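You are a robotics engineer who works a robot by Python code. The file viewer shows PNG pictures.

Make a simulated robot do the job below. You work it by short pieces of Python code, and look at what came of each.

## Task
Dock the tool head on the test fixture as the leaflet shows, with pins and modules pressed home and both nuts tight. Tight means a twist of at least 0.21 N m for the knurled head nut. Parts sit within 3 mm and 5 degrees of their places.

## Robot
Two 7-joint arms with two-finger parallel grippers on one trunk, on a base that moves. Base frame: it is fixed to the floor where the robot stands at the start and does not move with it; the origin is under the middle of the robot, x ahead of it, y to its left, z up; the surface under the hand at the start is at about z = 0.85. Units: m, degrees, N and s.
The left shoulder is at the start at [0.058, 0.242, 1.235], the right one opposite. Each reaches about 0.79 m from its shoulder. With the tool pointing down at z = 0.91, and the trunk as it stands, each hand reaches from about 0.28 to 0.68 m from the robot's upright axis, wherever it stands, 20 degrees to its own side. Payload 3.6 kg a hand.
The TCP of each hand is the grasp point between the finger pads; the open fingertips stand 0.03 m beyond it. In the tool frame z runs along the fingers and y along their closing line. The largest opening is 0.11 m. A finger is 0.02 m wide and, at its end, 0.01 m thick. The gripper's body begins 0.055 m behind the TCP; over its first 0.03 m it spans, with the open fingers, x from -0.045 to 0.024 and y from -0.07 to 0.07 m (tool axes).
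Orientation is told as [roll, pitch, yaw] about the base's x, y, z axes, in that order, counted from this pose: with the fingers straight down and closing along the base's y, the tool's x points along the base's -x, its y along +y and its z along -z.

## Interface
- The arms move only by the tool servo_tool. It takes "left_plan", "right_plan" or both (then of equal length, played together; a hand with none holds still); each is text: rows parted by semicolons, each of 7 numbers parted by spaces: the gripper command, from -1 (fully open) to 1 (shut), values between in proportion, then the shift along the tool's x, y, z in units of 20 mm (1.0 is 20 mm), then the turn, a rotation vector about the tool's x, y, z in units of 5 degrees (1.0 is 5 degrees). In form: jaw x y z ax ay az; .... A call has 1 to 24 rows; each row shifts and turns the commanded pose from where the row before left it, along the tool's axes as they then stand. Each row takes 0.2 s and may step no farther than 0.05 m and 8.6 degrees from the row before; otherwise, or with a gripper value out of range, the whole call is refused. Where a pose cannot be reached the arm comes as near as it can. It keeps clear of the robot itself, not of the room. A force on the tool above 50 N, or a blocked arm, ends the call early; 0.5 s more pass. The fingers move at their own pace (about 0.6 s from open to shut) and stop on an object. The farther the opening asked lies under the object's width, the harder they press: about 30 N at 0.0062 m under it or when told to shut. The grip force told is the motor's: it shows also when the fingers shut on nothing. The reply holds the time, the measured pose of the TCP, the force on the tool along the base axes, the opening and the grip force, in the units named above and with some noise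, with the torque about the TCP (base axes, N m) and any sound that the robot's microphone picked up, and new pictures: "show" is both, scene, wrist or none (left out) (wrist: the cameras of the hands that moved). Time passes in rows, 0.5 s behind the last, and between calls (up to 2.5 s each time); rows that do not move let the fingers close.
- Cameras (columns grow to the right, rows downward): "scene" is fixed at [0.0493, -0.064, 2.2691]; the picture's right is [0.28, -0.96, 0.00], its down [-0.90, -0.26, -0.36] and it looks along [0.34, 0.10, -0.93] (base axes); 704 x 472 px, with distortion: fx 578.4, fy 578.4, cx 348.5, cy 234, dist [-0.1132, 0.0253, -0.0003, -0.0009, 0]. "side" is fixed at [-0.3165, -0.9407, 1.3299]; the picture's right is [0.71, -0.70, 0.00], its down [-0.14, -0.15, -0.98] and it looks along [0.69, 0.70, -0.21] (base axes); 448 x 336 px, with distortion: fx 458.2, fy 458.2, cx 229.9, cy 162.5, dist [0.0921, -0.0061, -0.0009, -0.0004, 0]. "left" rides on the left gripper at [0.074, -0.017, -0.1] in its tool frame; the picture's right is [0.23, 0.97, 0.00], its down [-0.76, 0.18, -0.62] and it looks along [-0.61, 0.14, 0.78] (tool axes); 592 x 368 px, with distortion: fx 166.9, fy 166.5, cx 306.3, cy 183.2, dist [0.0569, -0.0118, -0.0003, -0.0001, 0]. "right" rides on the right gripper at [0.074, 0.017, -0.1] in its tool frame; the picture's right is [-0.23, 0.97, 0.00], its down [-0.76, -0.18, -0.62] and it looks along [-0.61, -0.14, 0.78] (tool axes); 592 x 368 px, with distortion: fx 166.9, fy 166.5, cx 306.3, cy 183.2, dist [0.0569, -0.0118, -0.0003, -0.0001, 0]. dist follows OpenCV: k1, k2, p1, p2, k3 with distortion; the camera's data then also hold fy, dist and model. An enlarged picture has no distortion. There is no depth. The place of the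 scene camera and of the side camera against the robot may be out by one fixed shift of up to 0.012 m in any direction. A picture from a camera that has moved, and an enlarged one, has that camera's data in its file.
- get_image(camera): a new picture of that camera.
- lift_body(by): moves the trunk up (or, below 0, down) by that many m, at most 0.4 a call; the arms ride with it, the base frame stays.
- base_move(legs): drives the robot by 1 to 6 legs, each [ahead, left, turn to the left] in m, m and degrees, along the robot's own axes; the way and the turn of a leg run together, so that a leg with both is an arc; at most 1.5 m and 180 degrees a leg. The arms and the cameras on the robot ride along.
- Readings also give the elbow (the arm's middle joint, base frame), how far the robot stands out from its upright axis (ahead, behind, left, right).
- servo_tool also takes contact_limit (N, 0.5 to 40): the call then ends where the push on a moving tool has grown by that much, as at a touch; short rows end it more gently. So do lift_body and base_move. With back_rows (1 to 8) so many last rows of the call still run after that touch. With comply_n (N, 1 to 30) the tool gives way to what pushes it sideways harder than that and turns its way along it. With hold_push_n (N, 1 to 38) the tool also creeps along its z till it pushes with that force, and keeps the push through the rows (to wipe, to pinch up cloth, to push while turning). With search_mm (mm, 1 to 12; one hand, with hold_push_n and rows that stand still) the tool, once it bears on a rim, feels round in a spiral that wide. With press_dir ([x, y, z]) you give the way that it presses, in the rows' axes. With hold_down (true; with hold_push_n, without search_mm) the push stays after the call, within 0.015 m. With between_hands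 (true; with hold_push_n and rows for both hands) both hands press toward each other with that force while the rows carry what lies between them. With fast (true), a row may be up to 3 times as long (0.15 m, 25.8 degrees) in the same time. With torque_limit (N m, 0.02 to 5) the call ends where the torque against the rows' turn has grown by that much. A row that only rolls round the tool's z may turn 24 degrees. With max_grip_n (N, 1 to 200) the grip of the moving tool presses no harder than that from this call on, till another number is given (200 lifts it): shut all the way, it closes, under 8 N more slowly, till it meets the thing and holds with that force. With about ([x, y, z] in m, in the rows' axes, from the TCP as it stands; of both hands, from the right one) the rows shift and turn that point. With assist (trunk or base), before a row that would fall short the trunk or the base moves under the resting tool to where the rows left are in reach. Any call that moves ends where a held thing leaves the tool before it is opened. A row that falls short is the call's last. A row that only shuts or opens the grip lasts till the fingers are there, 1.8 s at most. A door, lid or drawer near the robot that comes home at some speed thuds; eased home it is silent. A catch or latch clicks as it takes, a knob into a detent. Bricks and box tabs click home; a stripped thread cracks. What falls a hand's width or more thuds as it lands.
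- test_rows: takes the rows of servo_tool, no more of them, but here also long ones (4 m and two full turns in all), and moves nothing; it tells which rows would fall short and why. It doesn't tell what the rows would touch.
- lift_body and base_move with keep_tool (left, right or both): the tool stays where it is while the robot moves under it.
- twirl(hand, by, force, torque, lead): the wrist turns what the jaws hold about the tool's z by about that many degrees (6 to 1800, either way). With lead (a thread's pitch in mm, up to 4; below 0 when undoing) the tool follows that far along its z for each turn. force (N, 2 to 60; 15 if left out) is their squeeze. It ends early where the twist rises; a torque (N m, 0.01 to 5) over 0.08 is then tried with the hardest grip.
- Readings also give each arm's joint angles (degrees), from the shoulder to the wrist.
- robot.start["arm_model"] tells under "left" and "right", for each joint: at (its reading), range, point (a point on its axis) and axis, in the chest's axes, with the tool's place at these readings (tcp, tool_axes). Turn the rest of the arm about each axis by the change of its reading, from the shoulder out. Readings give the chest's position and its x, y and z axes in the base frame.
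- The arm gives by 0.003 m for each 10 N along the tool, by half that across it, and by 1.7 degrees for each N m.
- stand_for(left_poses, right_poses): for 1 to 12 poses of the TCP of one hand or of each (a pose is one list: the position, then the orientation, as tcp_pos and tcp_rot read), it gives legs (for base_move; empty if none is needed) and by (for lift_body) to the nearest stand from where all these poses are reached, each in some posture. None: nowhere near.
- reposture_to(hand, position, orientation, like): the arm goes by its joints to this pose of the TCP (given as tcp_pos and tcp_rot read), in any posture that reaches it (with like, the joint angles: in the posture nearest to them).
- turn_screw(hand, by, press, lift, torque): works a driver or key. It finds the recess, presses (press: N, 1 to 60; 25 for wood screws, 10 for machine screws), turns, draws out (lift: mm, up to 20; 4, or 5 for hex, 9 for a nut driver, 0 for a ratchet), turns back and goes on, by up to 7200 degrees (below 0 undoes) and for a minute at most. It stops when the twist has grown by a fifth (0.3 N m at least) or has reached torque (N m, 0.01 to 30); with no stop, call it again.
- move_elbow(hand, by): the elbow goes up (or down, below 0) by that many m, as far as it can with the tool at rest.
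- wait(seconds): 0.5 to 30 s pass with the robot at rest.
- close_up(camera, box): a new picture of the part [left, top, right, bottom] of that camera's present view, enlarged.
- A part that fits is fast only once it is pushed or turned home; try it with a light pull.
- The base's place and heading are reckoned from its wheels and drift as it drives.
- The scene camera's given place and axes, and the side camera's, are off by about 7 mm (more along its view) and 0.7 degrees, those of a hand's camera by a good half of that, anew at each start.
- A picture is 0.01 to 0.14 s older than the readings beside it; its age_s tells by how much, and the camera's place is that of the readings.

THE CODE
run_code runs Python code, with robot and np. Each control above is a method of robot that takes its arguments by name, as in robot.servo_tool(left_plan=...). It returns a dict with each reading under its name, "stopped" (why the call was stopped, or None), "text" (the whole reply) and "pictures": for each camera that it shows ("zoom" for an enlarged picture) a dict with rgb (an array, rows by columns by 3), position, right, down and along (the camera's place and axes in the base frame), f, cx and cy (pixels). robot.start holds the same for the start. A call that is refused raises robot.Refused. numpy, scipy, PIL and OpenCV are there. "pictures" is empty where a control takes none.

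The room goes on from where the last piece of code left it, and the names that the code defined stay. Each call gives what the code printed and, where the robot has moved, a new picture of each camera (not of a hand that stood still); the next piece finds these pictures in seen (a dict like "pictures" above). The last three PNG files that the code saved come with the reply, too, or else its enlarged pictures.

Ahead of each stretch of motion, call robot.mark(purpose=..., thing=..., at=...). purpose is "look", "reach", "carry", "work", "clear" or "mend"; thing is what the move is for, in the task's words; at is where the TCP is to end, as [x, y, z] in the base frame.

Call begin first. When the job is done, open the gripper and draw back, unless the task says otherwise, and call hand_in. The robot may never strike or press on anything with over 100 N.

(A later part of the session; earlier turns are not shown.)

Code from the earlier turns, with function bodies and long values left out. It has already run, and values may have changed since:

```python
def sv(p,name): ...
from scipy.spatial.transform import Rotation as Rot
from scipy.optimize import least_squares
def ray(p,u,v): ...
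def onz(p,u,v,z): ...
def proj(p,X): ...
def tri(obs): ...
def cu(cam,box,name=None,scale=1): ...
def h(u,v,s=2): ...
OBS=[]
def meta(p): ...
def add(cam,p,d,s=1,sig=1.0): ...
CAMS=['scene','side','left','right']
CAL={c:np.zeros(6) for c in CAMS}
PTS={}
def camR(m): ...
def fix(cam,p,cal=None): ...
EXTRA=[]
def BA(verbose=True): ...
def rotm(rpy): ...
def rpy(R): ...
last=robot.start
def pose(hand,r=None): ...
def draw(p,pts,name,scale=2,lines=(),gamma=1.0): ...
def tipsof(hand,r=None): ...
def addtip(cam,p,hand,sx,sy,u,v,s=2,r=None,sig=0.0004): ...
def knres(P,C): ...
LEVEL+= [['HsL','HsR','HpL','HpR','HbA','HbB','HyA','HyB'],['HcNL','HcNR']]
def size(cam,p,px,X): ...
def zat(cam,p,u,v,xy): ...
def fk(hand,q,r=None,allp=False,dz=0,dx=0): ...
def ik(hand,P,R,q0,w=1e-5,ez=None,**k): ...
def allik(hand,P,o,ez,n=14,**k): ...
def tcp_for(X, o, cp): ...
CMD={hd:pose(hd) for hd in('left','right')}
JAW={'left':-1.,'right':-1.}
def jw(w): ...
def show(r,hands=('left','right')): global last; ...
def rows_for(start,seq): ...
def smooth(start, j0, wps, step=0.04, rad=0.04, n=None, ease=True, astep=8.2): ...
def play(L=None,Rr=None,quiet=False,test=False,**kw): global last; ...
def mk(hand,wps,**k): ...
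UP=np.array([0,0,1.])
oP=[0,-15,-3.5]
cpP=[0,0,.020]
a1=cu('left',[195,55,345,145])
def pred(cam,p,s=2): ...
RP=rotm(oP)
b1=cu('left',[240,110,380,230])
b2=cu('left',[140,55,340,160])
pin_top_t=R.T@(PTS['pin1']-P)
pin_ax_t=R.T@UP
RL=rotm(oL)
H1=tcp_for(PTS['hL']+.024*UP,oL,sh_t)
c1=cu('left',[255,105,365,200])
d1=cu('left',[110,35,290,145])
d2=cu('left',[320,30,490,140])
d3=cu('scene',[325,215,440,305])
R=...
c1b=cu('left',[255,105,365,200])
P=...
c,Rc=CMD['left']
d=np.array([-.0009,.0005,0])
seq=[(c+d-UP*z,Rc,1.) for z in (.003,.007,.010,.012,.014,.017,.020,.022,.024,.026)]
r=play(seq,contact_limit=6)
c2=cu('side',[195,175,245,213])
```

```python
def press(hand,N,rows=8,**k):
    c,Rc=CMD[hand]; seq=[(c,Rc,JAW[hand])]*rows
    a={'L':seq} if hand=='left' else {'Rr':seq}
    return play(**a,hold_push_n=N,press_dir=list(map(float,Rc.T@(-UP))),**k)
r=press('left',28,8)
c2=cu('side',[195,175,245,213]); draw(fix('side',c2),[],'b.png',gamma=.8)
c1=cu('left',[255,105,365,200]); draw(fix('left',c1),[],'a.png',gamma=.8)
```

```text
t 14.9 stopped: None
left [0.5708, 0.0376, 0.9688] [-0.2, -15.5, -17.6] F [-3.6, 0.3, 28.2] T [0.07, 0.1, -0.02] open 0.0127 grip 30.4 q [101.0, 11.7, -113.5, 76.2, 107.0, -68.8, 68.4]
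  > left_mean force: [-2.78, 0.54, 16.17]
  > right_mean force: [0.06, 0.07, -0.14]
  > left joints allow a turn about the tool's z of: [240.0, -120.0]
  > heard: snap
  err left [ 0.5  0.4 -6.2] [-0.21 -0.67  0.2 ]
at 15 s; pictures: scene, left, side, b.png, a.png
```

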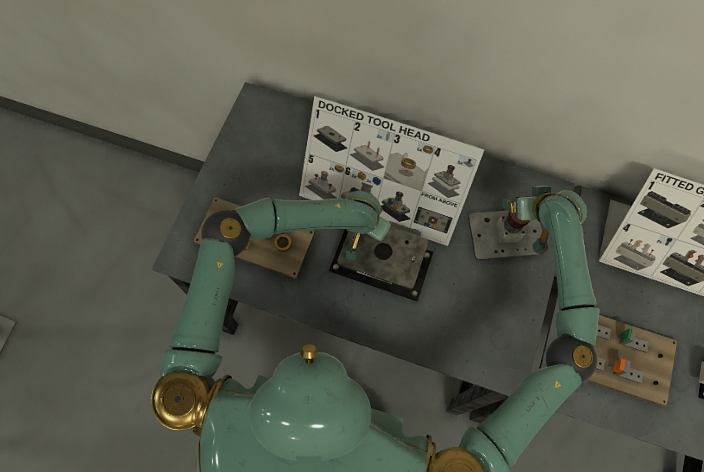

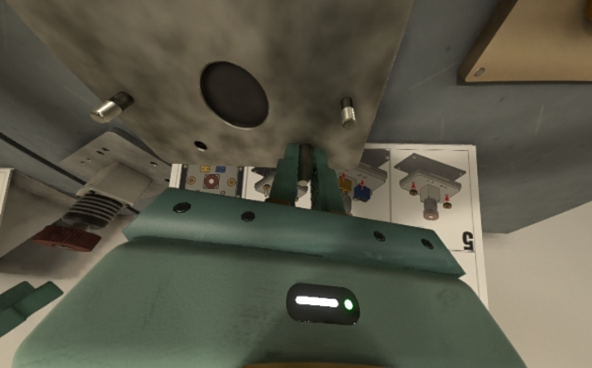

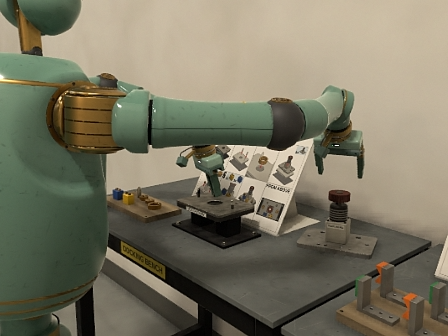

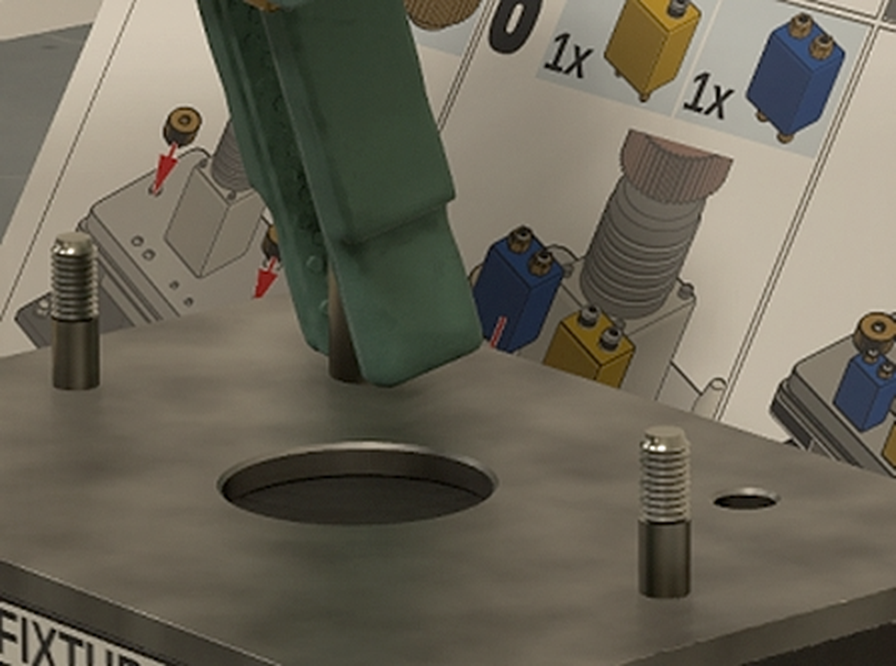

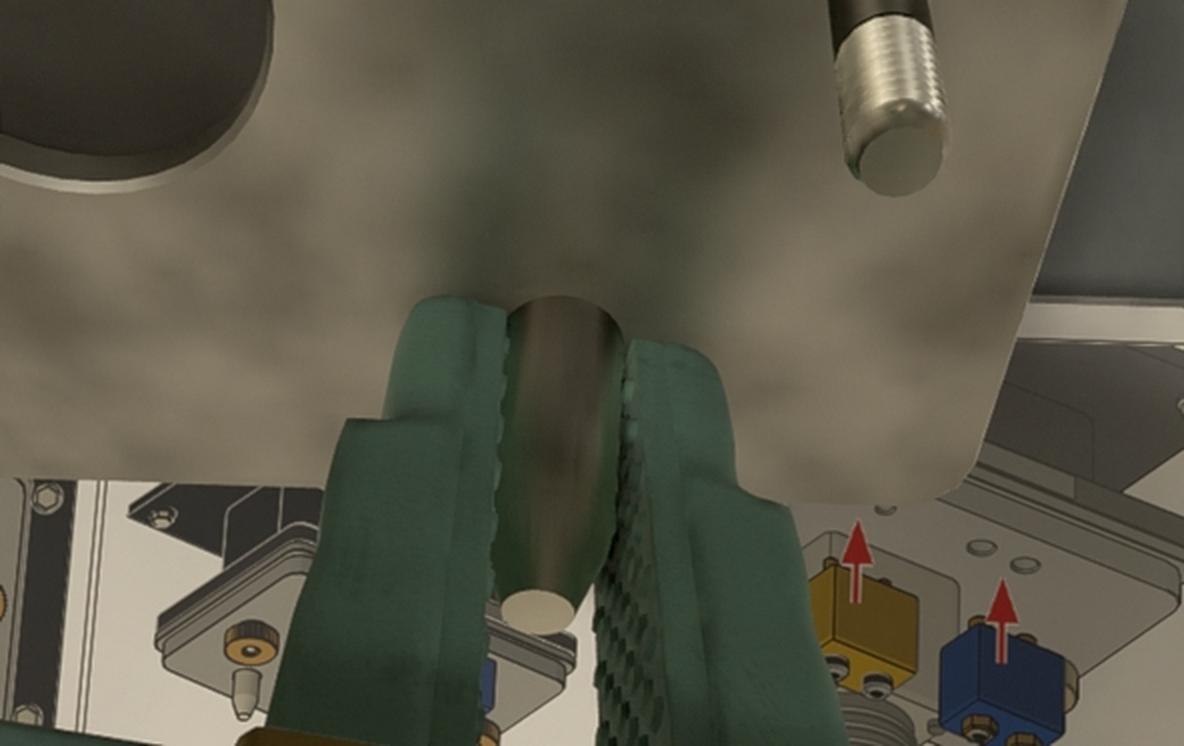

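```python
c,Rc=CMD['left']
r=play([(c+UP*z,Rc,1.) for z in (.001,.002,.002,.002)])
```

```text
t 15.8 stopped: None
left [0.5709, 0.0376, 0.9688] [-0.1, -15.4, -17.6] F [-3.5, 1.8, 22.5] T [0.04, 0.07, 0.03] open 0.0127 grip 30.1 q [101.0, 11.7, -113.4, 76.3, 107.0, -69.0, 68.4]
  > left_mean force: [-3.15, 1.26, 23.08]
  > right_mean force: [0.0, 0.35, -0.46]
  > left joints allow a turn about the tool's z of: [240.0, -120.0]
  err left [ 0.1  0.  -2. ] [0.12 0.07 0.03]
at 16 s; pictures: scene, side
```

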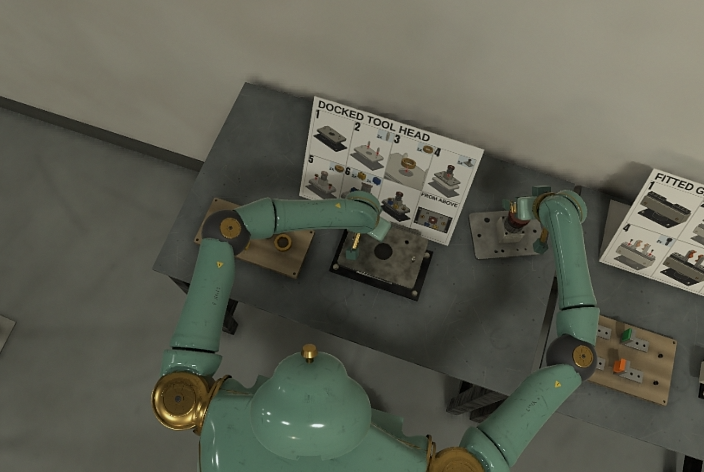

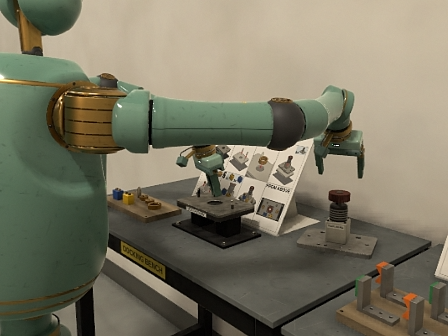

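```python
c=pose('left')[0]-UP*.0087; CMD['left']=(c,RL)
r=play([(c+UP*z,RL,1.) for z in (.004,.008,.0102,.0102,.0102)])
```

```text
t 16.9 stopped: None
left [0.5711, 0.0375, 0.9688] [-0.2, -15.2, -17.6] F [-1.1, -1.6, 2.9] T [-0.03, 0.02, -0.01] open 0.0127 grip 30.5 q [101.1, 11.8, -113.3, 76.5, 107.4, -69.3, 68.5]
  > left_mean force: [-2.36, -0.78, 2.61]
  > right_mean force: [0.2, -0.58, -0.03]
  > left joints allow a turn about the tool's z of: [240.0, -120.0]
  err left [ 0.2 -0.1 -1.5] [-0.24 -0.13  0.35]
at 17 s; pictures: scene, side
```

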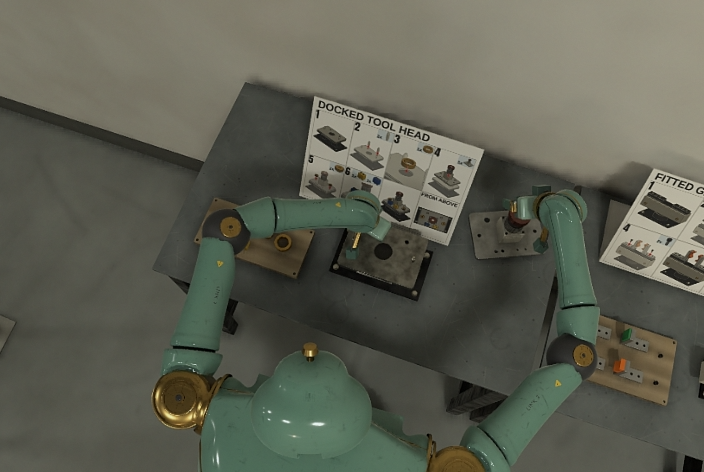

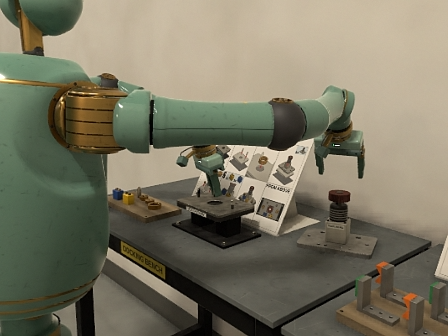

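```python
c=pose('left')[0]-UP*.0013; CMD['left']=(c,RL); z0=last['left_tcp_pos'][2]
r=play([(c+UP*z,RL,1.) for z in (.0038,.0038,.0038)])
if r['left_tcp_pos'][2]-z0<.0005 and r['left_contact_force'][2]<-2:
    G2=tcp_for([*PTS['pin2'][:2],.8825],oP,cpP)
    c=CMD['left'][0]
    robot.mark(purpose='clear',thing='first pin',at=list(map(float,c+UP*.05)))
    play([(c-UP*.002,RL,jw(.03)),(c-UP*.002,RL,jw(.03))],quiet=True); print(last['left_opening'])
    robot.mark(purpose='reach',thing='second pin',at=list(map(float,G2)))
    r=play(mk('left',[(c+UP*.07,RL,jw(.03)),(G2+UP*.115,RP,jw(.027)),(G2+UP*.045,RP,jw(.027))],step=.045,rad=[.03,.05]))
    e1=cu('left',[215,60,365,160]); draw(fix('left',e1),[],'a.png',gamma=.8); pred('left',e1)
    e2=cu('side',[195,175,245,213]); draw(fix('side',e2),[],'b.png',gamma=.8)
```

```text
t 17.6 stopped: None
left [0.5713, 0.0376, 0.9689] [-0.3, -14.9, -17.7] F [-1.9, -2.5, -4.6] T [-0.09, 0.01, -0.02] open 0.0127 grip 29.8 q [101.1, 11.9, -113.2, 76.5, 107.7, -69.5, 68.3]
  > left_mean force: [-1.28, -2.24, -4.31]
  > right_mean force: [-0.07, -0.31, 0.02]
  > left joints allow a turn about the tool's z of: [240.0, -120.0]
  err left [ 0.2  0.1 -2.4] [-0.25  0.18  0.22]
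0.0296
t 22.5 stopped: None
left [0.5291, 0.3874, 0.9452] [-0.1, -15.2, -3.6] F [-0.8, -0.1, 0.1] T [0.0, 0.0, -0.02] open 0.0268 grip 0.1 q [102.1, 60.6, -117.6, 92.3, 101.0, -63.4, 48.2]
  > left joints allow a turn about the tool's z of: [220.0, -130.0]
  err left [-1.  -0.4 -1.6] [-0.11 -0.19 -0.13]
640 {'bB': (1114.6, 118.4), 'nut1': (389.6, 391.8), 'pin1': (1094.2, 725.2), 'pin2': (708.7, 641.3), 'tFL': (1143.4, 715.6)}
at 22 s; pictures: scene, left, side, a.png, b.png
```

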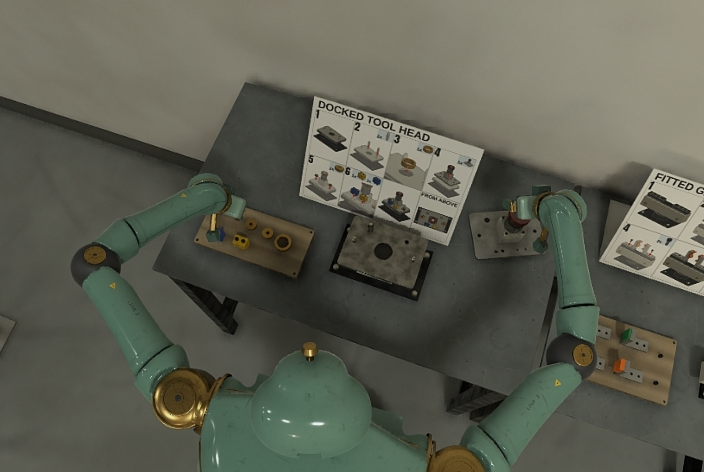

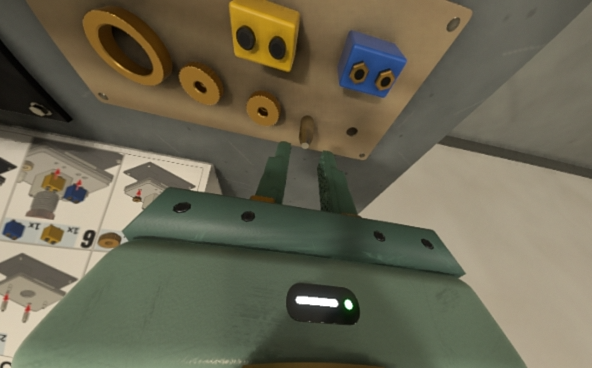

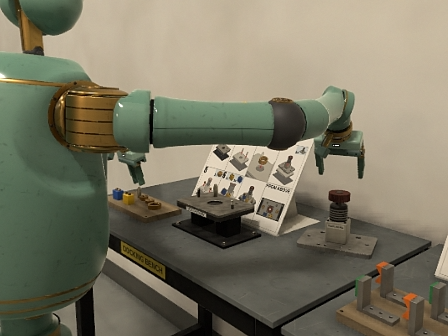

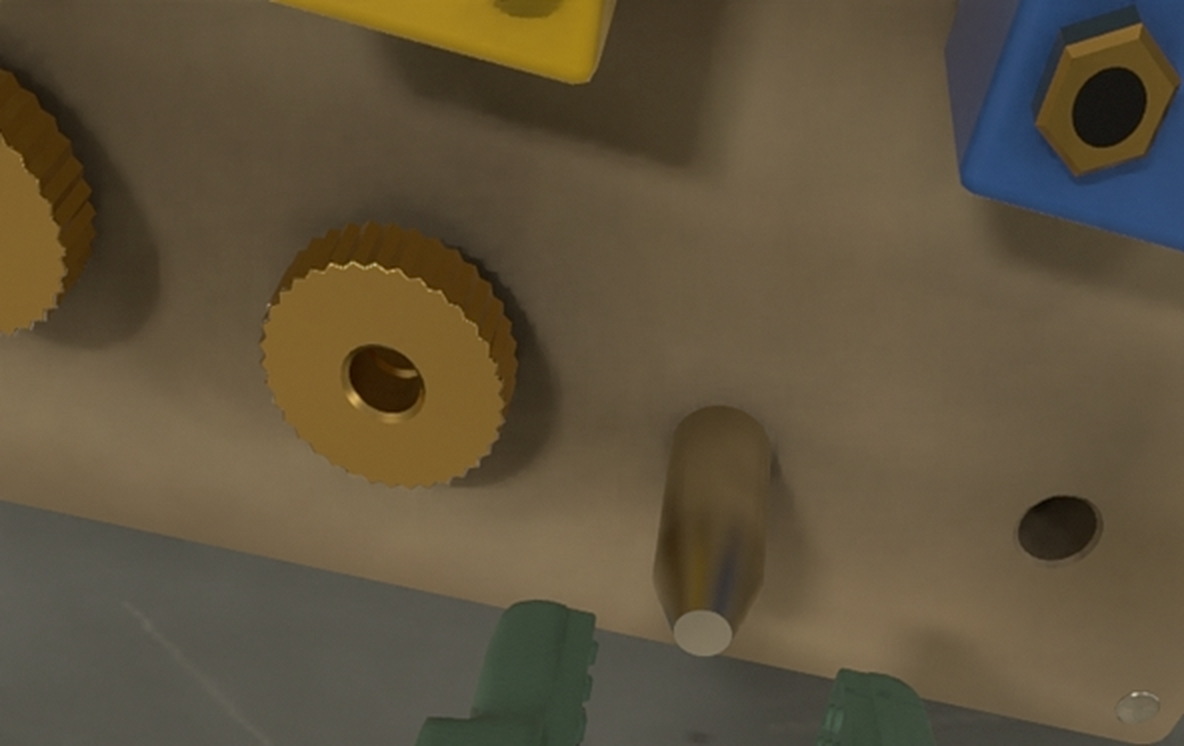

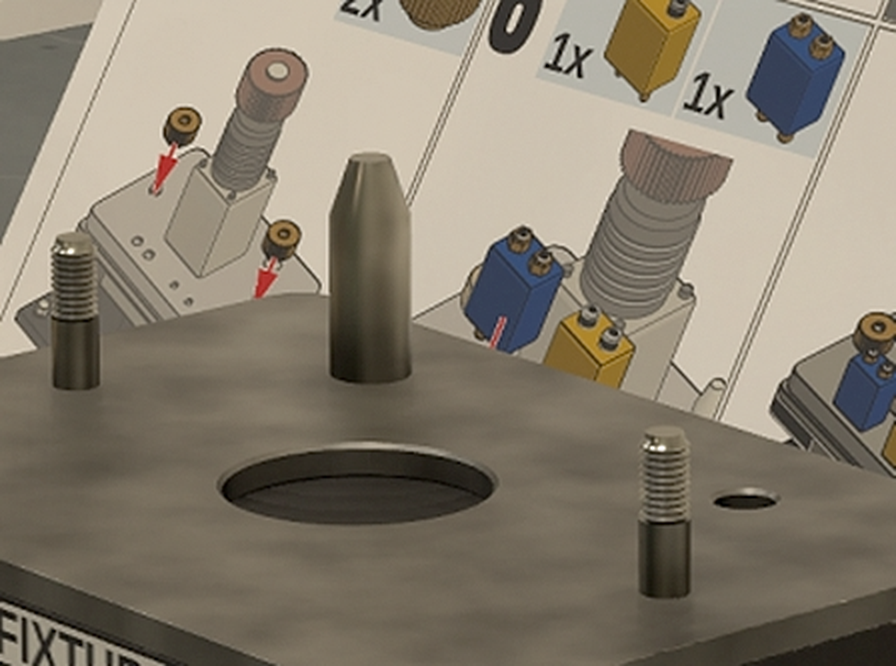

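```python
import inspect
def BA(verbose=True):
    names=[n for n in sorted(set(o[2] for o in OBS)) if len(set((o[0],tuple(np.round(o[1]['position'],2))) for o in OBS if o[2]==n))>1]
    idx={n:i for i,n in enumerate(names)}
    ob=[o for o in OBS if o[2] in idx]
    key=lambda o:(o[0],)+tuple(np.round(o[1]['position'],4))
    views=sorted(set(key(o) for o in ob if o[0] in('left','right')))
    vi=np.array([views.index(key(o)) if o[0] in('left','right') else len(views) for o in ob])
    ci=np.array([CAMS.index(o[0]) for o in ob]); pi=np.array([idx[o[2]] for o in ob])
    Rs=np.array([camR(o[1]) for o in ob]); Ps=np.array([o[1]['position'] for o in ob])
    f=np.array([o[1]['f'] for o in ob]); uv=np.array([[(o[3]-o[1]['cx']),(o[4]-o[1]['cy'])] for o in ob]); sg=np.array([o[5] for o in ob])*.6
    nP=3*len(names)
    X0=[PTS[n] if n in PTS else tri([(o[1],o[3],o[4]) for o in ob if o[2]==n])[0] for n in names]
    x0=np.concatenate([np.concatenate([CAL[c] for c in CAMS]),np.ravel(X0),np.zeros(6*len(views))])
    pri=np.concatenate([[.005,.005,.008]+[np.radians(.5)]*3]*2+[[.0028,.0028,.004]+[np.radians(.28)]*3]*2)
    vpri=np.tile([.001]*3+[np.radians(.12)]*3,len(views))
    def pres(x):
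        C=x[:24].reshape(4,6); X=x[24:24+nP].reshape(-1,3); V=np.vstack([x[24+nP:].reshape(-1,6),np.zeros(6)])
        c=C[ci]+V[vi]
        q=np.einsum('nij,ni->nj',Rs,X[pi]-Ps)-c[:,:3]
        q=Rot.from_rotvec(c[:,3:]).inv().apply(q)
        return f[:,None]*q[:,:2]/q[:,2:]-uv
    def res(x):
        X=x[24:24+nP].reshape(-1,3)
        r=[(pres(x)/sg[:,None]).ravel(),x[:24]/pri,x[24+nP:]/vpri]
        for L in LEVEL:
            z=np.array([X[idx[n],2] for n in L if n in idx])
            if len(z)>1: r.append((z-z.mean())/.0001)
        P={n:X[idx[n]] for n in names}; C={c:x[6*i:6*i+6] for i,c in enumerate(CAMS)}
        for e in EXTRA: r.append(np.ravel(e(P,C)))
        return np.concatenate(r)
    s=least_squares(res,x0,loss='soft_l1',f_scale=2,x_scale=0.001)
    sd=np.sqrt(np.diag(np.linalg.inv(s.jac.T@s.jac)))
    for i,c in enumerate(CAMS):
        CAL[c]=s.x[6*i:6*i+6].copy()
        print(c,np.round(CAL[c][:3]*1000,1),np.round(np.degrees(CAL[c][3:]),2))
    V=s.x[24+nP:].reshape(-1,6)
    for k,v in zip(views,V): print(k[0],np.array(k[1:]),(v[:3]*1000).round(1),np.degrees(v[3:]).round(2))
    pr=pres(s.x)
    for n in names:
        i=idx[n]; PTS[n]=s.x[24+3*i:27+3*i].copy()
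        if verbose is True or (verbose and n in verbose): print(n,PTS[n],'res',np.round(np.linalg.norm(pr[pi==i],axis=1),1))
    print('cost',s.cost,len(ob))
add('left',c1,dict(hL=(580,207)),2)
add('left',d1,dict(hR=(649,631),stR=(105,434),HbA=(43.5,717)),2)
add('left',d2,dict(stL=(217,478),tFR=(994,226)),2)
add('scene',d3,dict(cen=(710.5,380.5),hR=(959,286.5),stR=(1032,447),boNL=(212.5,538),boNR=(1040,820),boFR=(1171,419)),2)
add('side',e2,dict(hR=(745.5,498),stR=(665,432),stL=(72.5,238),cen=(357,482.5)),2)
add('left',e1,dict(nut1=(384,382.5),pin2=(702.5,632.5),tFL=(1138,707),bB=(1109.5,107.5)),2)
BA(['pin2','nut1','nut2','ring','hL','hR','cen','stL','stR','tFL'])
h1=cu('right',[205,15,355,140]); draw(fix('right',h1),[],'a.png',gamma=.8); pred('right',h1)
```

```text
scene [-7.7 -4.1 -4.5] [ 0.33  0.07 -0.11]
side [-6.9  6.5 -0.7] [-0.29 -0.18  0.03]
left [ 1.2  0.9 -0.5] [ 0.13  0.32 -0.12]
right [-0.3 -3.2 -1.5] [-0.3  -0.62  0.11]
left [0.2506 0.4409 1.3464] [ 0.2 -0.3 -0.7] [ 0.11  0.03 -0.03]
left [0.4317 0.377  1.0223] [ 0.4  0.6 -0.6] [-0.09  0.07 -0.01]
left [0.4353 0.4268 1.0554] [-0.6 -0.3 -0.3] [-0.   -0.08  0.01]
left [0.4374 0.4264 0.9781] [ 0.3  0.3 -1.2] [ 0.02 -0.07  0.05]
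left [0.4728 0.0526 1.0457] [-2.8 14.7  0.7] [-0.09 -0.06 -0.02]
left [0.4742 0.052  1.0713] [-1.7 -0.5  0.1] [ 0.03  0.04 -0.02]
right [0.2741 0.0548 1.292 ] [ 1.3 -0.  -0.2] [-0.06 -0.03 -0.01]
cen [ 0.5288 -0.0082  0.934 ] res [0.8 0.6 0.3 0.2]
hL [0.5737 0.0372 0.934 ] res [0.6 0.4 0.7 0.2]
hR [ 0.568  -0.0585  0.934 ] res [0.1 0.6 1.2 0.1 0.3 0.3]
nut1 [0.5239 0.3444 0.8804] res [0.1 0.3 0.1 1.  0.2 0.6 0.3 0. ]
nut2 [0.513  0.2941 0.8804] res [0.3 0.2 0.2 0.2]
pin2 [0.5344 0.3872 0.9036] res [0.7 0.2 0.2 0.2 0.1 0.2 0.4]
ring [0.4994 0.2484 0.8795] res [0.3 0.6 0.3]
stL [0.5333 0.0675 0.9597] res [1.  0.8 0.  0.4]
stR [ 0.5245 -0.084   0.9597] res [1.2 0.3 0.1 0.3 0.7]
tFL [0.5671 0.4627 0.8656] res [0.6 0.7 0.7 0.1 0.3]
cost 85.61659945989611 126
523 {'HcNL': (766.1, 67.3), 'HcNR': (496.0, 153.6), 'HpL': (898.9, 206.4), 'HsR': (291.3, 171.2), 'Htop': (708.0, 574.8)}
at 22 s; pictures: a.png
```

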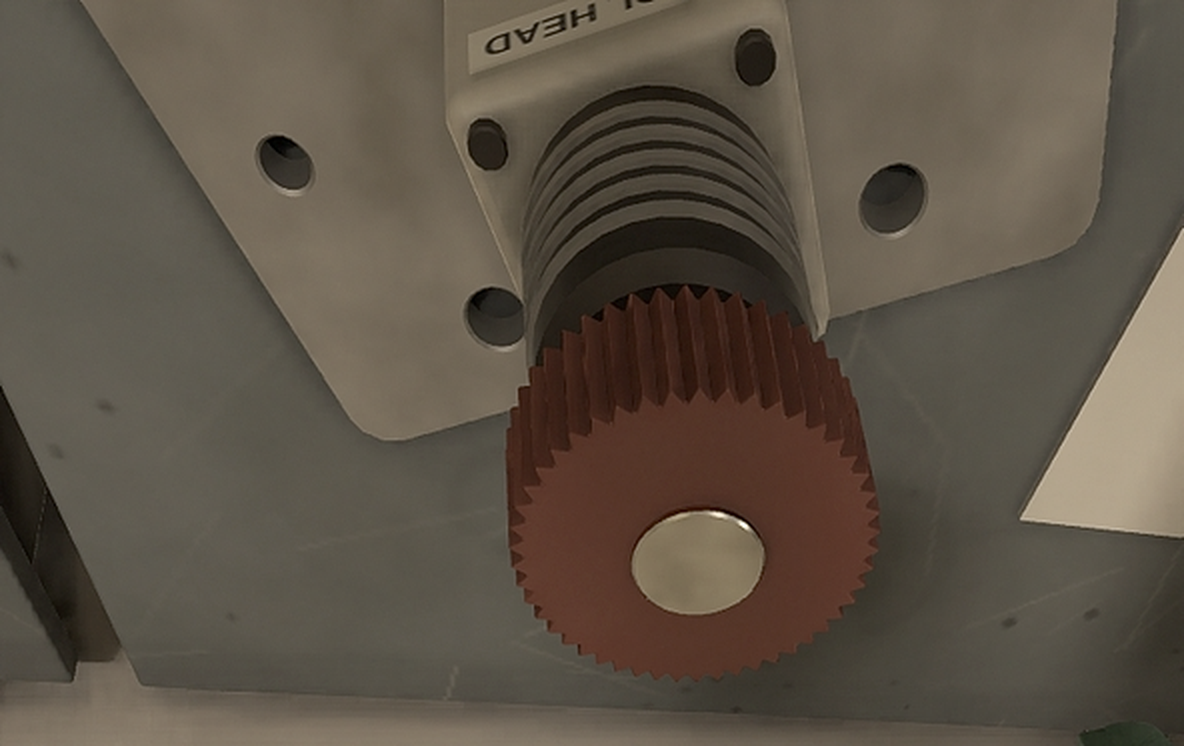

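```python
OBS[:]=[o for o in OBS if not(o[0]=='left' and o[2]=='hL')]
m=meta(c1b); m.update({k:d1[k] for k in('position','right','down','along')}); add('left',m,dict(hL=(580,207)),2)
add('right',h1,dict(HcNL=(756,62),HcNR=(488,148),HpL=(893.5,200.5),HsR=(285,165),HpR=(498,319)),2)
add('right',h1,dict(Htop=(698.5,564)),2,2)
BA(['pin2','nut1','nut2','ring','hL','hR','cen','stL','stR','tFL','Htop','HsL','HsR','HpL','HpR'])
def CT(hand):
    P,R=pose(hand,robot.start); q=fix(hand,robot.start['pictures'][hand])
    return R.T@(q['position']-P),R.T@camR(q)
def intool(hand,p):
    t,Rc=CT(hand); q=dict(p); q['position']=t; q['right'],q['down'],q['along']=Rc.T; return q
def locate(hand,items,pts=None):
    pts=pts or PTS; P0,R0_=pose(hand)
    def f(x):
        P=P0+x[:3]; R=Rot.from_rotvec(x[3:]).as_matrix()@R0_; e=[]
        for p,d in items:
            q=intool(hand,p)
            for n,uv in d.items(): e.append((proj(q,R.T@(pts[n]-P))-h(*uv))/.7)
        return np.r_[np.ravel(e),x[:3]/.0015,x[3:]/np.radians(.15)]
    s=least_squares(f,np.zeros(6),x_scale=.001)
    P=P0+s.x[:3]; R=Rot.from_rotvec(s.x[3:]).as_matrix()@R0_
    print('located',P,rpy(R).round(2),'vs reading',(s.x[:3]*1000).round(1),'vs cmd',((P-CMD[hand][0])*1000).round(1),'res',s.fun[:-6].round(1))
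    return P,R
P,R=locate('left',[(e1,dict(nut1=(384,382.5),pin2=(702.5,632.5),tFL=(1138,707),bB=(1109.5,107.5)))])
CMD['left']=(P,CMD['left'][1])
G2=tcp_for([*PTS['pin2'][:2],.8835],oP,cpP)
P0=P
seq=[(np.r_[P0[:2]+(G2-P0)[:2]*min(1,t*4),P0[2]+(G2-P0)[2]*t],RP,jw(.027)) for t in (.12,.38,.68,.9,1)]
seq+=[(G2,RP,jw(.027)),(G2,RP,1.)]
r=play(seq)
b1=cu('left',[225,95,375,195]); draw(fix('left',b1),[],'a.png',gamma=.8); pred('left',b1)
```

```text
scene [-7.7 -4.1 -6.2] [ 0.33  0.09 -0.09]
side [-6.6  6.7 -3. ] [-0.29 -0.16  0.03]
left [ 1.2  0.8 -0.5] [ 0.12  0.32 -0.11]
right [-0.2 -3.2 -1.7] [-0.32 -0.65  0.1 ]
left [0.2506 0.4409 1.3464] [ 0.2 -0.2 -0.9] [ 0.11  0.02 -0.03]
left [0.4317 0.377  1.0223] [ 0.1  0.7 -0.5] [-0.09  0.06 -0.02]
left [0.4353 0.4268 1.0554] [-0.8 -0.3 -0.1] [-0.01 -0.08  0.  ]
left [0.4374 0.4264 0.9781] [ 0.2  0.3 -0.9] [ 0.02 -0.07  0.05]
left [0.4742 0.052  1.0713] [-2.3 -0.4  0.3] [ 0.02  0.04 -0.01]
right [0.2741 0.0548 1.292 ] [ 0.8  0.1 -0.3] [-0.04 -0.01  0.  ]
right [ 0.58   -0.3349  1.1149] [ 0.3  1.2 -0.4] [-0.07 -0.02 -0.02]
HpL [ 0.7182 -0.2503  0.8595] res [0.1 0.4 0.2 0.2]
HpR [ 0.7526 -0.3401  0.8595] res [0.3 0.3]
HsL [ 0.669  -0.2389  0.8595] res [0.4 0.3 0.1]
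HsR [ 0.7233 -0.3813  0.8595] res [0.2 0.3 0.1]
Htop [ 0.6959 -0.3104  0.9933] res [0.6 0.4 1. ]
cen [ 0.529  -0.0089  0.9337] res [0.8 0.6 0.3 0.2]
hL [0.5738 0.0365 0.9337] res [0.7 0.7 0.5 0.4]
hR [ 0.5683 -0.0593  0.9337] res [0.1 0.5 1.3 0.1 0.3 0.3]
nut1 [0.5242 0.3442 0.88  ] res [0.1 0.3 0.1 1.  0.2 0.6 0.3 0. ]
nut2 [0.5133 0.2938 0.8801] res [0.3 0.2 0.1 0.2]
pin2 [0.5347 0.387  0.9033] res [0.7 0.2 0.2 0.2 0.1 0.1 0.4]
ring [0.4996 0.248  0.8791] res [0.3 0.6 0.3]
stL [0.5336 0.0669 0.9595] res [1.  0.7 0.1 0.5]
stR [ 0.5248 -0.0848  0.9595] res [1.2 0.3 0.  0.2 0.6]
tFL [0.5675 0.4626 0.8652] res [0.6 0.7 0.6 0.2 0.3]
cost 58.818344907721 133
located [0.5284 0.3884 0.9448] [ -0.1  -15.23  -3.49] vs reading [-0.7  1.  -0.4] vs cmd [-1.8  0.5 -2. ] res [-0.   0.1  0.6  0.2  0.1  0.1 -0.4 -0.3]
t 24.4 stopped: None
left [0.5305, 0.3876, 0.903] [-0.1, -15.2, -3.6] F [0.1, 0.3, -0.4] T [0.0, 0.01, 0.01] open 0.0124 grip 29.7 q [96.1, 58.3, -117.5, 88.6, 97.2, -57.4, 47.0]
  > left_mean force: [-0.13, 0.31, -0.09]
  > right_mean force: [-0.05, 0.0, -0.21]
  > left joints allow a turn about the tool's z of: [220.0, -130.0]
  err left [0.9 0.3 0.2] [-0.11 -0.19 -0.13]
630 {'bB': (1123.7, 113.4), 'nut1': (224.9, 343.1), 'pin1': (1059.7, 730.1), 'pin2': (603.9, 644.7), 'tFL': (1101.7, 647.4)}
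at 24 s; pictures: scene, left, side, a.png
```

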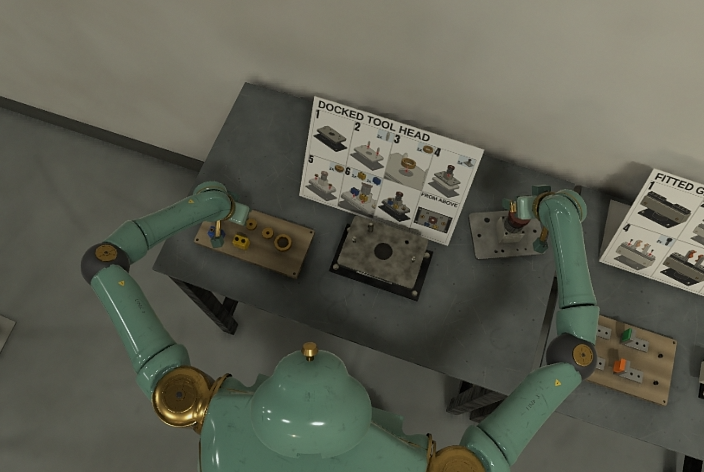

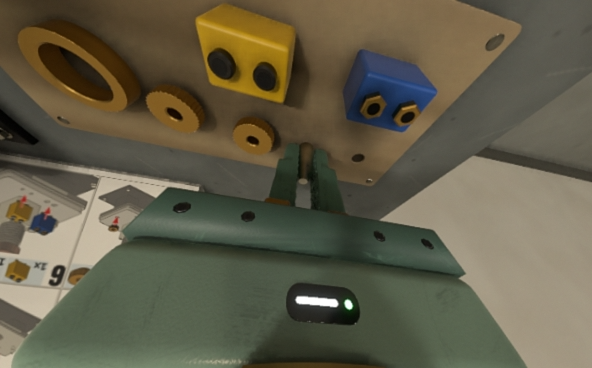

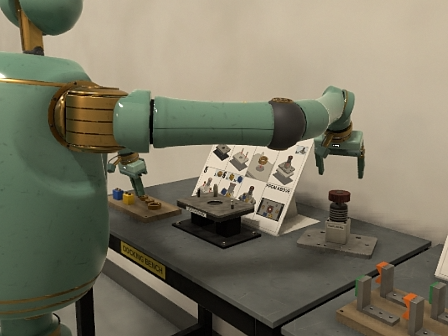

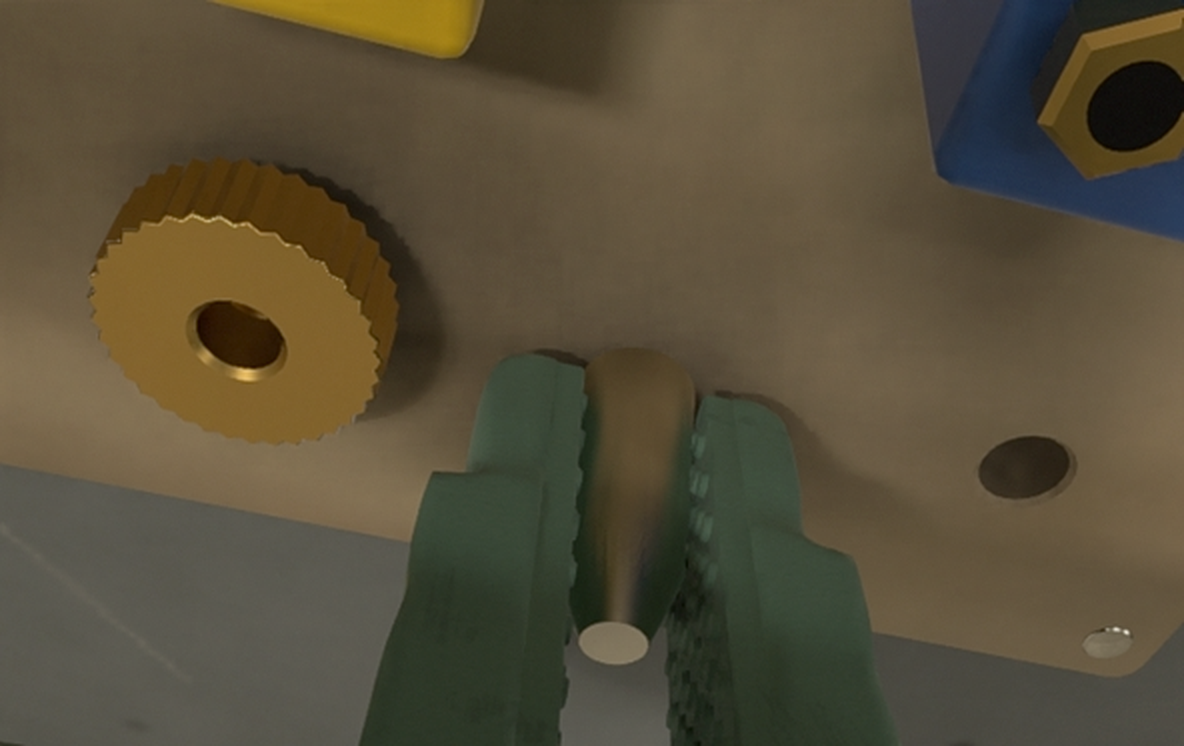

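```python
P,R=locate('left',[(b1,dict(nut1=(236.5,340),pin2=(613.5,643),tFL=(1108,641.5),bB=(1137,106)))])
pin_top_t=R.T@(PTS['pin2']-P); pin_ax_t=R.T@UP; print(pin_top_t,pin_ax_t)
sh_t=pin_top_t-.038*pin_ax_t
oL=[0,-15,-25]; RL=rotm(oL)
H2=tcp_for(PTS['hR']+.022*UP,oL,sh_t)
c=CMD['left'][0]
sL=[(c+UP*d,RP,1.) for d in(.004,.012,.024)]
sL+=smooth((c+UP*.024,RP),1.,[(c+UP*.13+[0,-.04,0],RP,1.),(H2+UP*.065,RL,1.),(H2,RL,1.)],step=.045,rad=[.06,.035])
robot.mark(purpose='carry',thing='second pin',at=list(map(float,H2-.022*UP)))
r=play(sL)
c1=cu('left',[255,105,365,200]); draw(fix('left',c1),[],'a.png',gamma=.8); pred('left',c1)
c2=cu('side',[218,182,254,210]); draw(fix('side',c2),[],'b.png',gamma=.8); pred('side',c2)
```

```text
located [0.5301 0.3874 0.9021] [ -0.05 -15.21  -3.53] vs reading [-0.4 -0.2 -0.9] vs cmd [ 0.5  0.  -0.8] res [-1.   0.6  0.7 -1.8  0.7  0.7 -0.2  0.4]
[-0.0048 -0.      0.    ] [-0.2624 -0.0009 -0.965 ]
t 28.6 stopped: None
left [0.5657, -0.057, 0.9906] [-0.1, -14.9, -25.1] F [-0.4, -0.2, 0.0] T [-0.04, -0.01, 0.01] open 0.0124 grip 29.4 q [100.2, -2.6, -109.0, 62.8, 113.4, -74.6, 62.5]
  > left joints allow a turn about the tool's z of: [240.0, -130.0]
  err left [ 1.5  0.3 -1.9] [-0.05  0.13 -0.13]
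661 {'hR': (559.0, 206.9), 'stR': (156.3, 15.0), 'HpL': (7.8, 600.0), 'lBR': (134.9, 246.5), 'boFR': (254.6, 36.8)}
5459 {'hR': (470.8, 509.1), 'stR': (363.4, 420.8)}
at 29 s; pictures: scene, left, side, a.png, b.png
```

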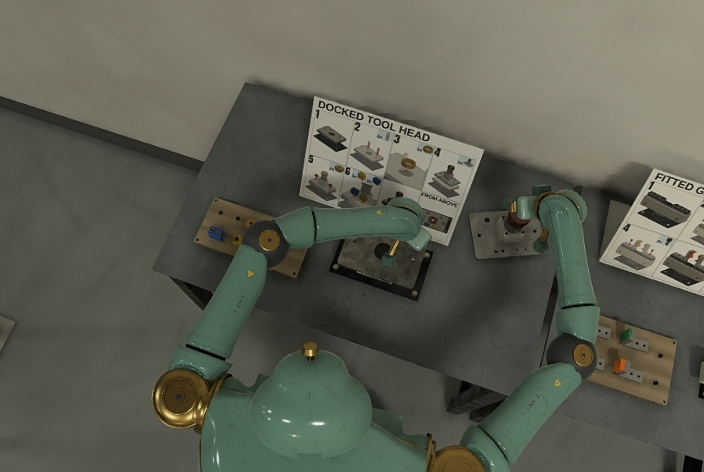

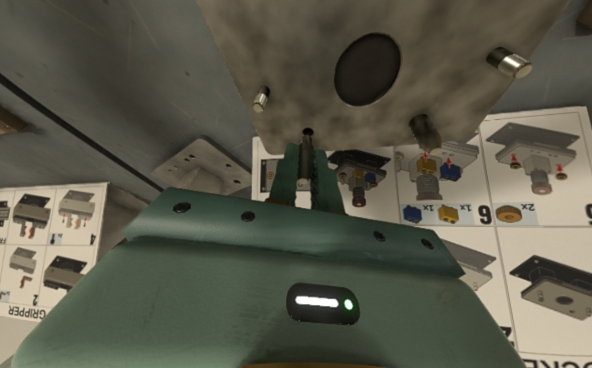

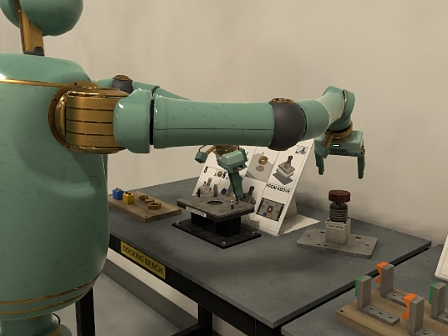

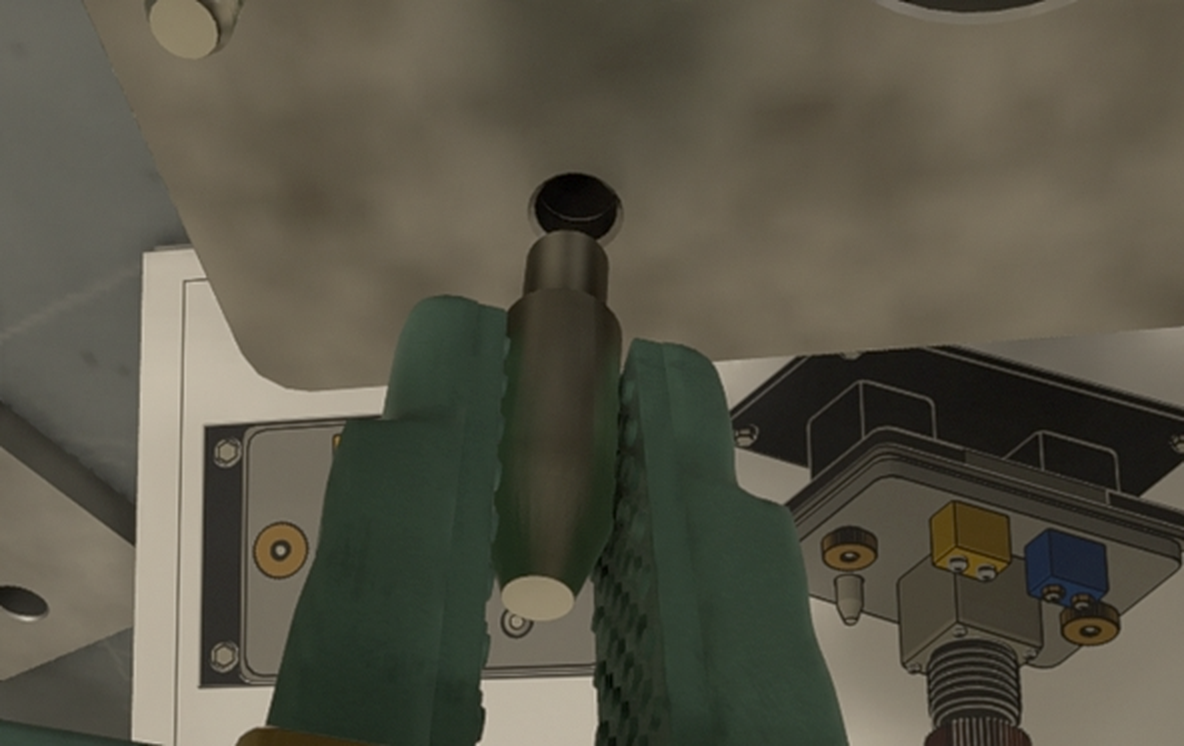

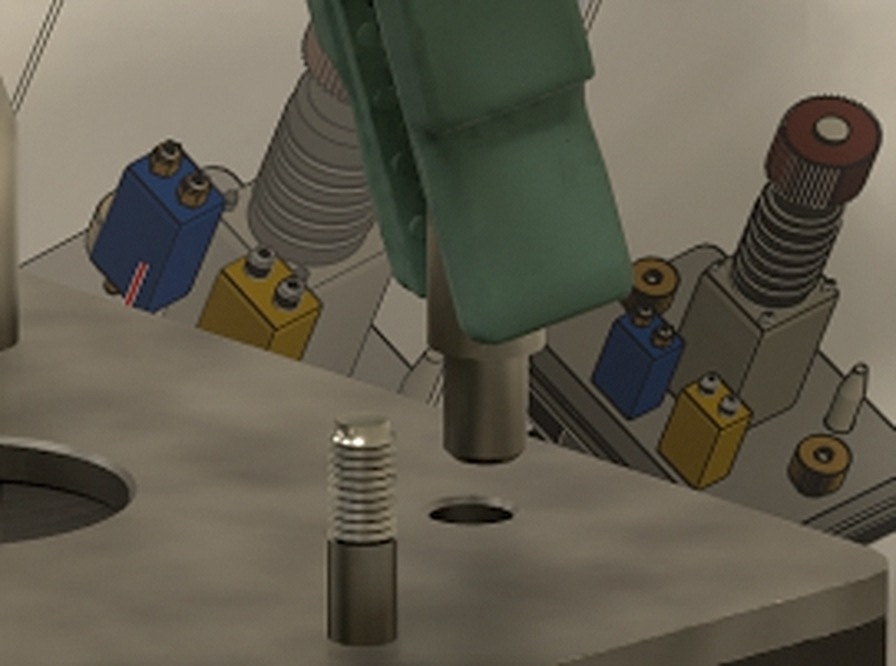

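```python
add('left',c1,dict(hR=(576,211),stR=(184,26.5),HpL=(21,603.5)),2)
def play(L=None,Rr=None,quiet=False,test=False,**kw):
    global last
    seqs={k:list(v) for k,v in(('left',L),('right',Rr)) if v}
    n=max(len(v) for v in seqs.values())
    for v in seqs.values(): v+= [v[-1]]*(n-len(v))
    args={k+'_plan':rows_for(CMD[k],v) for k,v in seqs.items()}
    if test: print(n,robot.test_rows(**args)['text']); return
    r=robot.servo_tool(**args,**kw); last=r
    for k,v in seqs.items():
        JAW[k]=v[-1][2]
        turned=any(np.abs(x[1]-CMD[k][1]).max()>1e-6 for x in v)
        if r['stopped'] or 'hold_push_n' in kw or 'comply_n' in kw:
            P,R=pose(k,r); F=np.array(r[k+'_contact_force'])-[0,0,-LOAD[k]]
            CMD[k]=(P-UP*F[2]/2100,R if ((turned and r['stopped']) or 'comply_n' in kw) else v[-1][1])
        else: CMD[k]=(v[-1][0],v[-1][1])
    if not quiet:
        show(r,seqs.keys())
        for k,v in seqs.items():
            P,R=pose(k,r); print('  err',k,((P-v[-1][0])*1000).round(1),np.degrees(Rot.from_matrix(R@v[-1][1].T).as_rotvec()).round(2))
    return r
LOAD={'left':0.,'right':0.}
robot.mark(purpose='work',thing='second pin',at=list(map(float,H2-.022*UP)))
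c,Rc=CMD['left']; d=np.array([-.0013,.0010,0]); z0=last['left_tcp_pos'][2]
r=play([(c+d-UP*z,Rc,1.) for z in (.002,.005,.007,.009,.011,.013)],contact_limit=6)
if z0-r['left_tcp_pos'][2]>.0105:
    r=press('left',25,9)
c2=cu('side',[218,182,254,210]); draw(fix('side',c2),[],'b.png',gamma=.8)
```

```text
t 30.1 stopped: None
left [0.564, -0.057, 0.9813] [-0.2, -15.0, -25.1] F [2.0, -1.1, 2.2] T [-0.07, -0.08, 0.02] open 0.0124 grip 29.9 q [99.2, -2.4, -109.5, 63.4, 111.8, -73.3, 62.9]
  > left joints allow a turn about the tool's z of: [240.0, -130.0]
  err left [ 1.1 -0.7  1.8] [-0.18  0.08 -0.15]
at 30 s; pictures: scene, left, side, b.png
```

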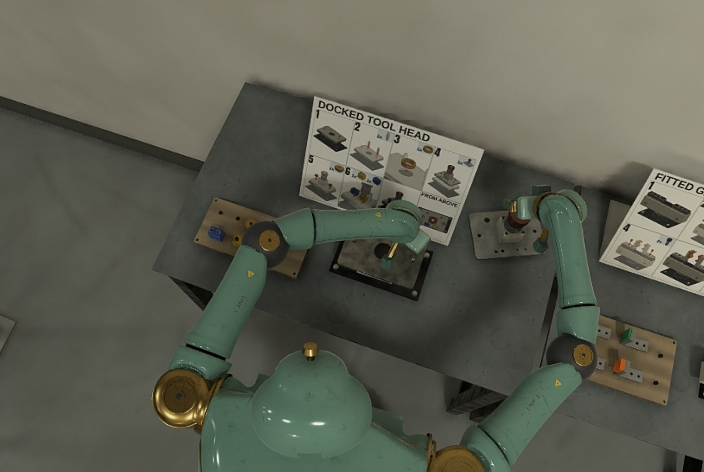

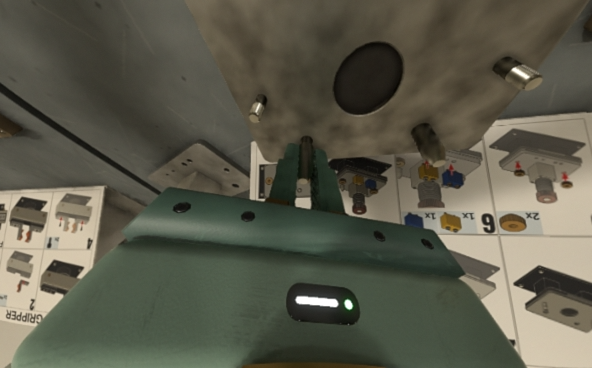

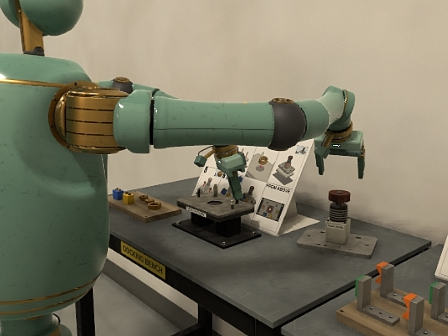

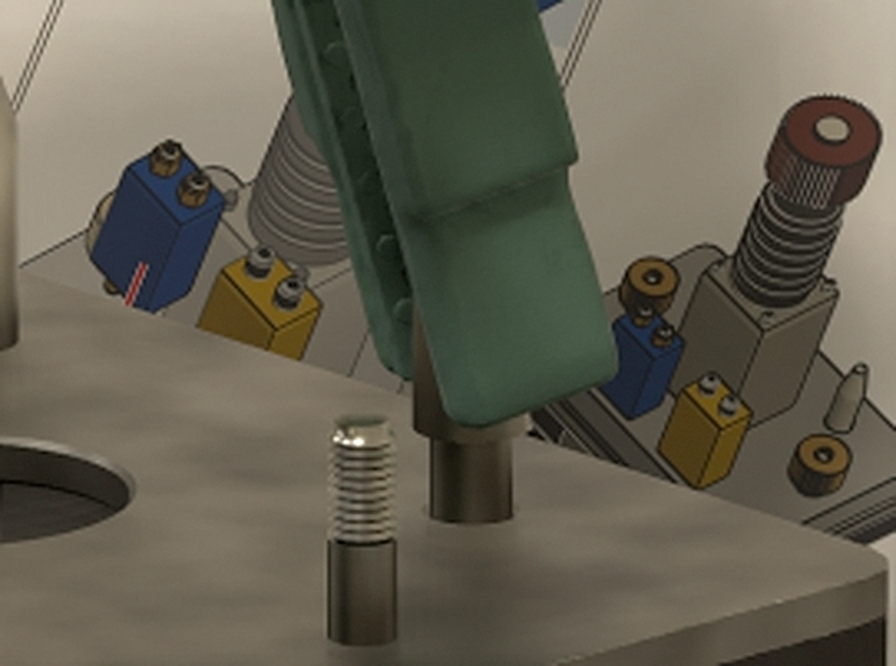

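```python
r=press('left',25,10)
def pull(hand,N=4.5):
    c,Rc=CMD[hand]; F=last[hand+'_contact_force'][2]; z0=last[hand+'_tcp_pos'][2]; d=(F+N)/2100
    seq=[(c+UP*d*t,Rc,JAW[hand]) for t in(.4,.8,1,1,1)]
    r=play(**({'L':seq} if hand=='left' else {'Rr':seq})); print('moved',(r[hand+'_tcp_pos'][2]-z0)*1000); return r
if 'snap' in r['text']: r=pull('left')
c2=cu('side',[218,182,254,210]); draw(fix('side',c2),[],'b.png',gamma=.8)
```

```text
t 32.3 stopped: None
left [0.5632, -0.0562, 0.971] [-0.2, -15.4, -25.0] F [0.7, 0.4, 24.5] T [-0.02, -0.02, -0.01] open 0.0124 grip 30.3 q [97.7, -2.7, -109.7, 62.5, 110.2, -72.3, 62.4]
  > left_mean force: [1.16, -0.89, 16.97]
  > right_mean force: [-0.07, 0.03, 0.07]
  > left joints allow a turn about the tool's z of: [230.0, -130.0]
  > heard: snap
  err left [ 0.3  0.1 -8.5] [-0.34 -0.28 -0.05]
t 33.4 stopped: None
left [0.5635, -0.0563, 0.971] [-0.2, -14.9, -25.1] F [1.8, -2.4, -5.1] T [-0.05, -0.15, 0.0] open 0.0124 grip 29.9 q [98.0, -2.5, -109.5, 62.9, 110.6, -72.8, 62.8]
  > left_mean force: [1.86, -1.95, -5.41]
  > right_mean force: [0.03, 0.23, 0.0]
  > left joints allow a turn about the tool's z of: [230.0, -130.0]
  err left [ 0.3 -0.1 -2.1] [-0.13  0.17 -0.15]
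moved 0.0
at 33 s; pictures: scene, left, side, b.png
```

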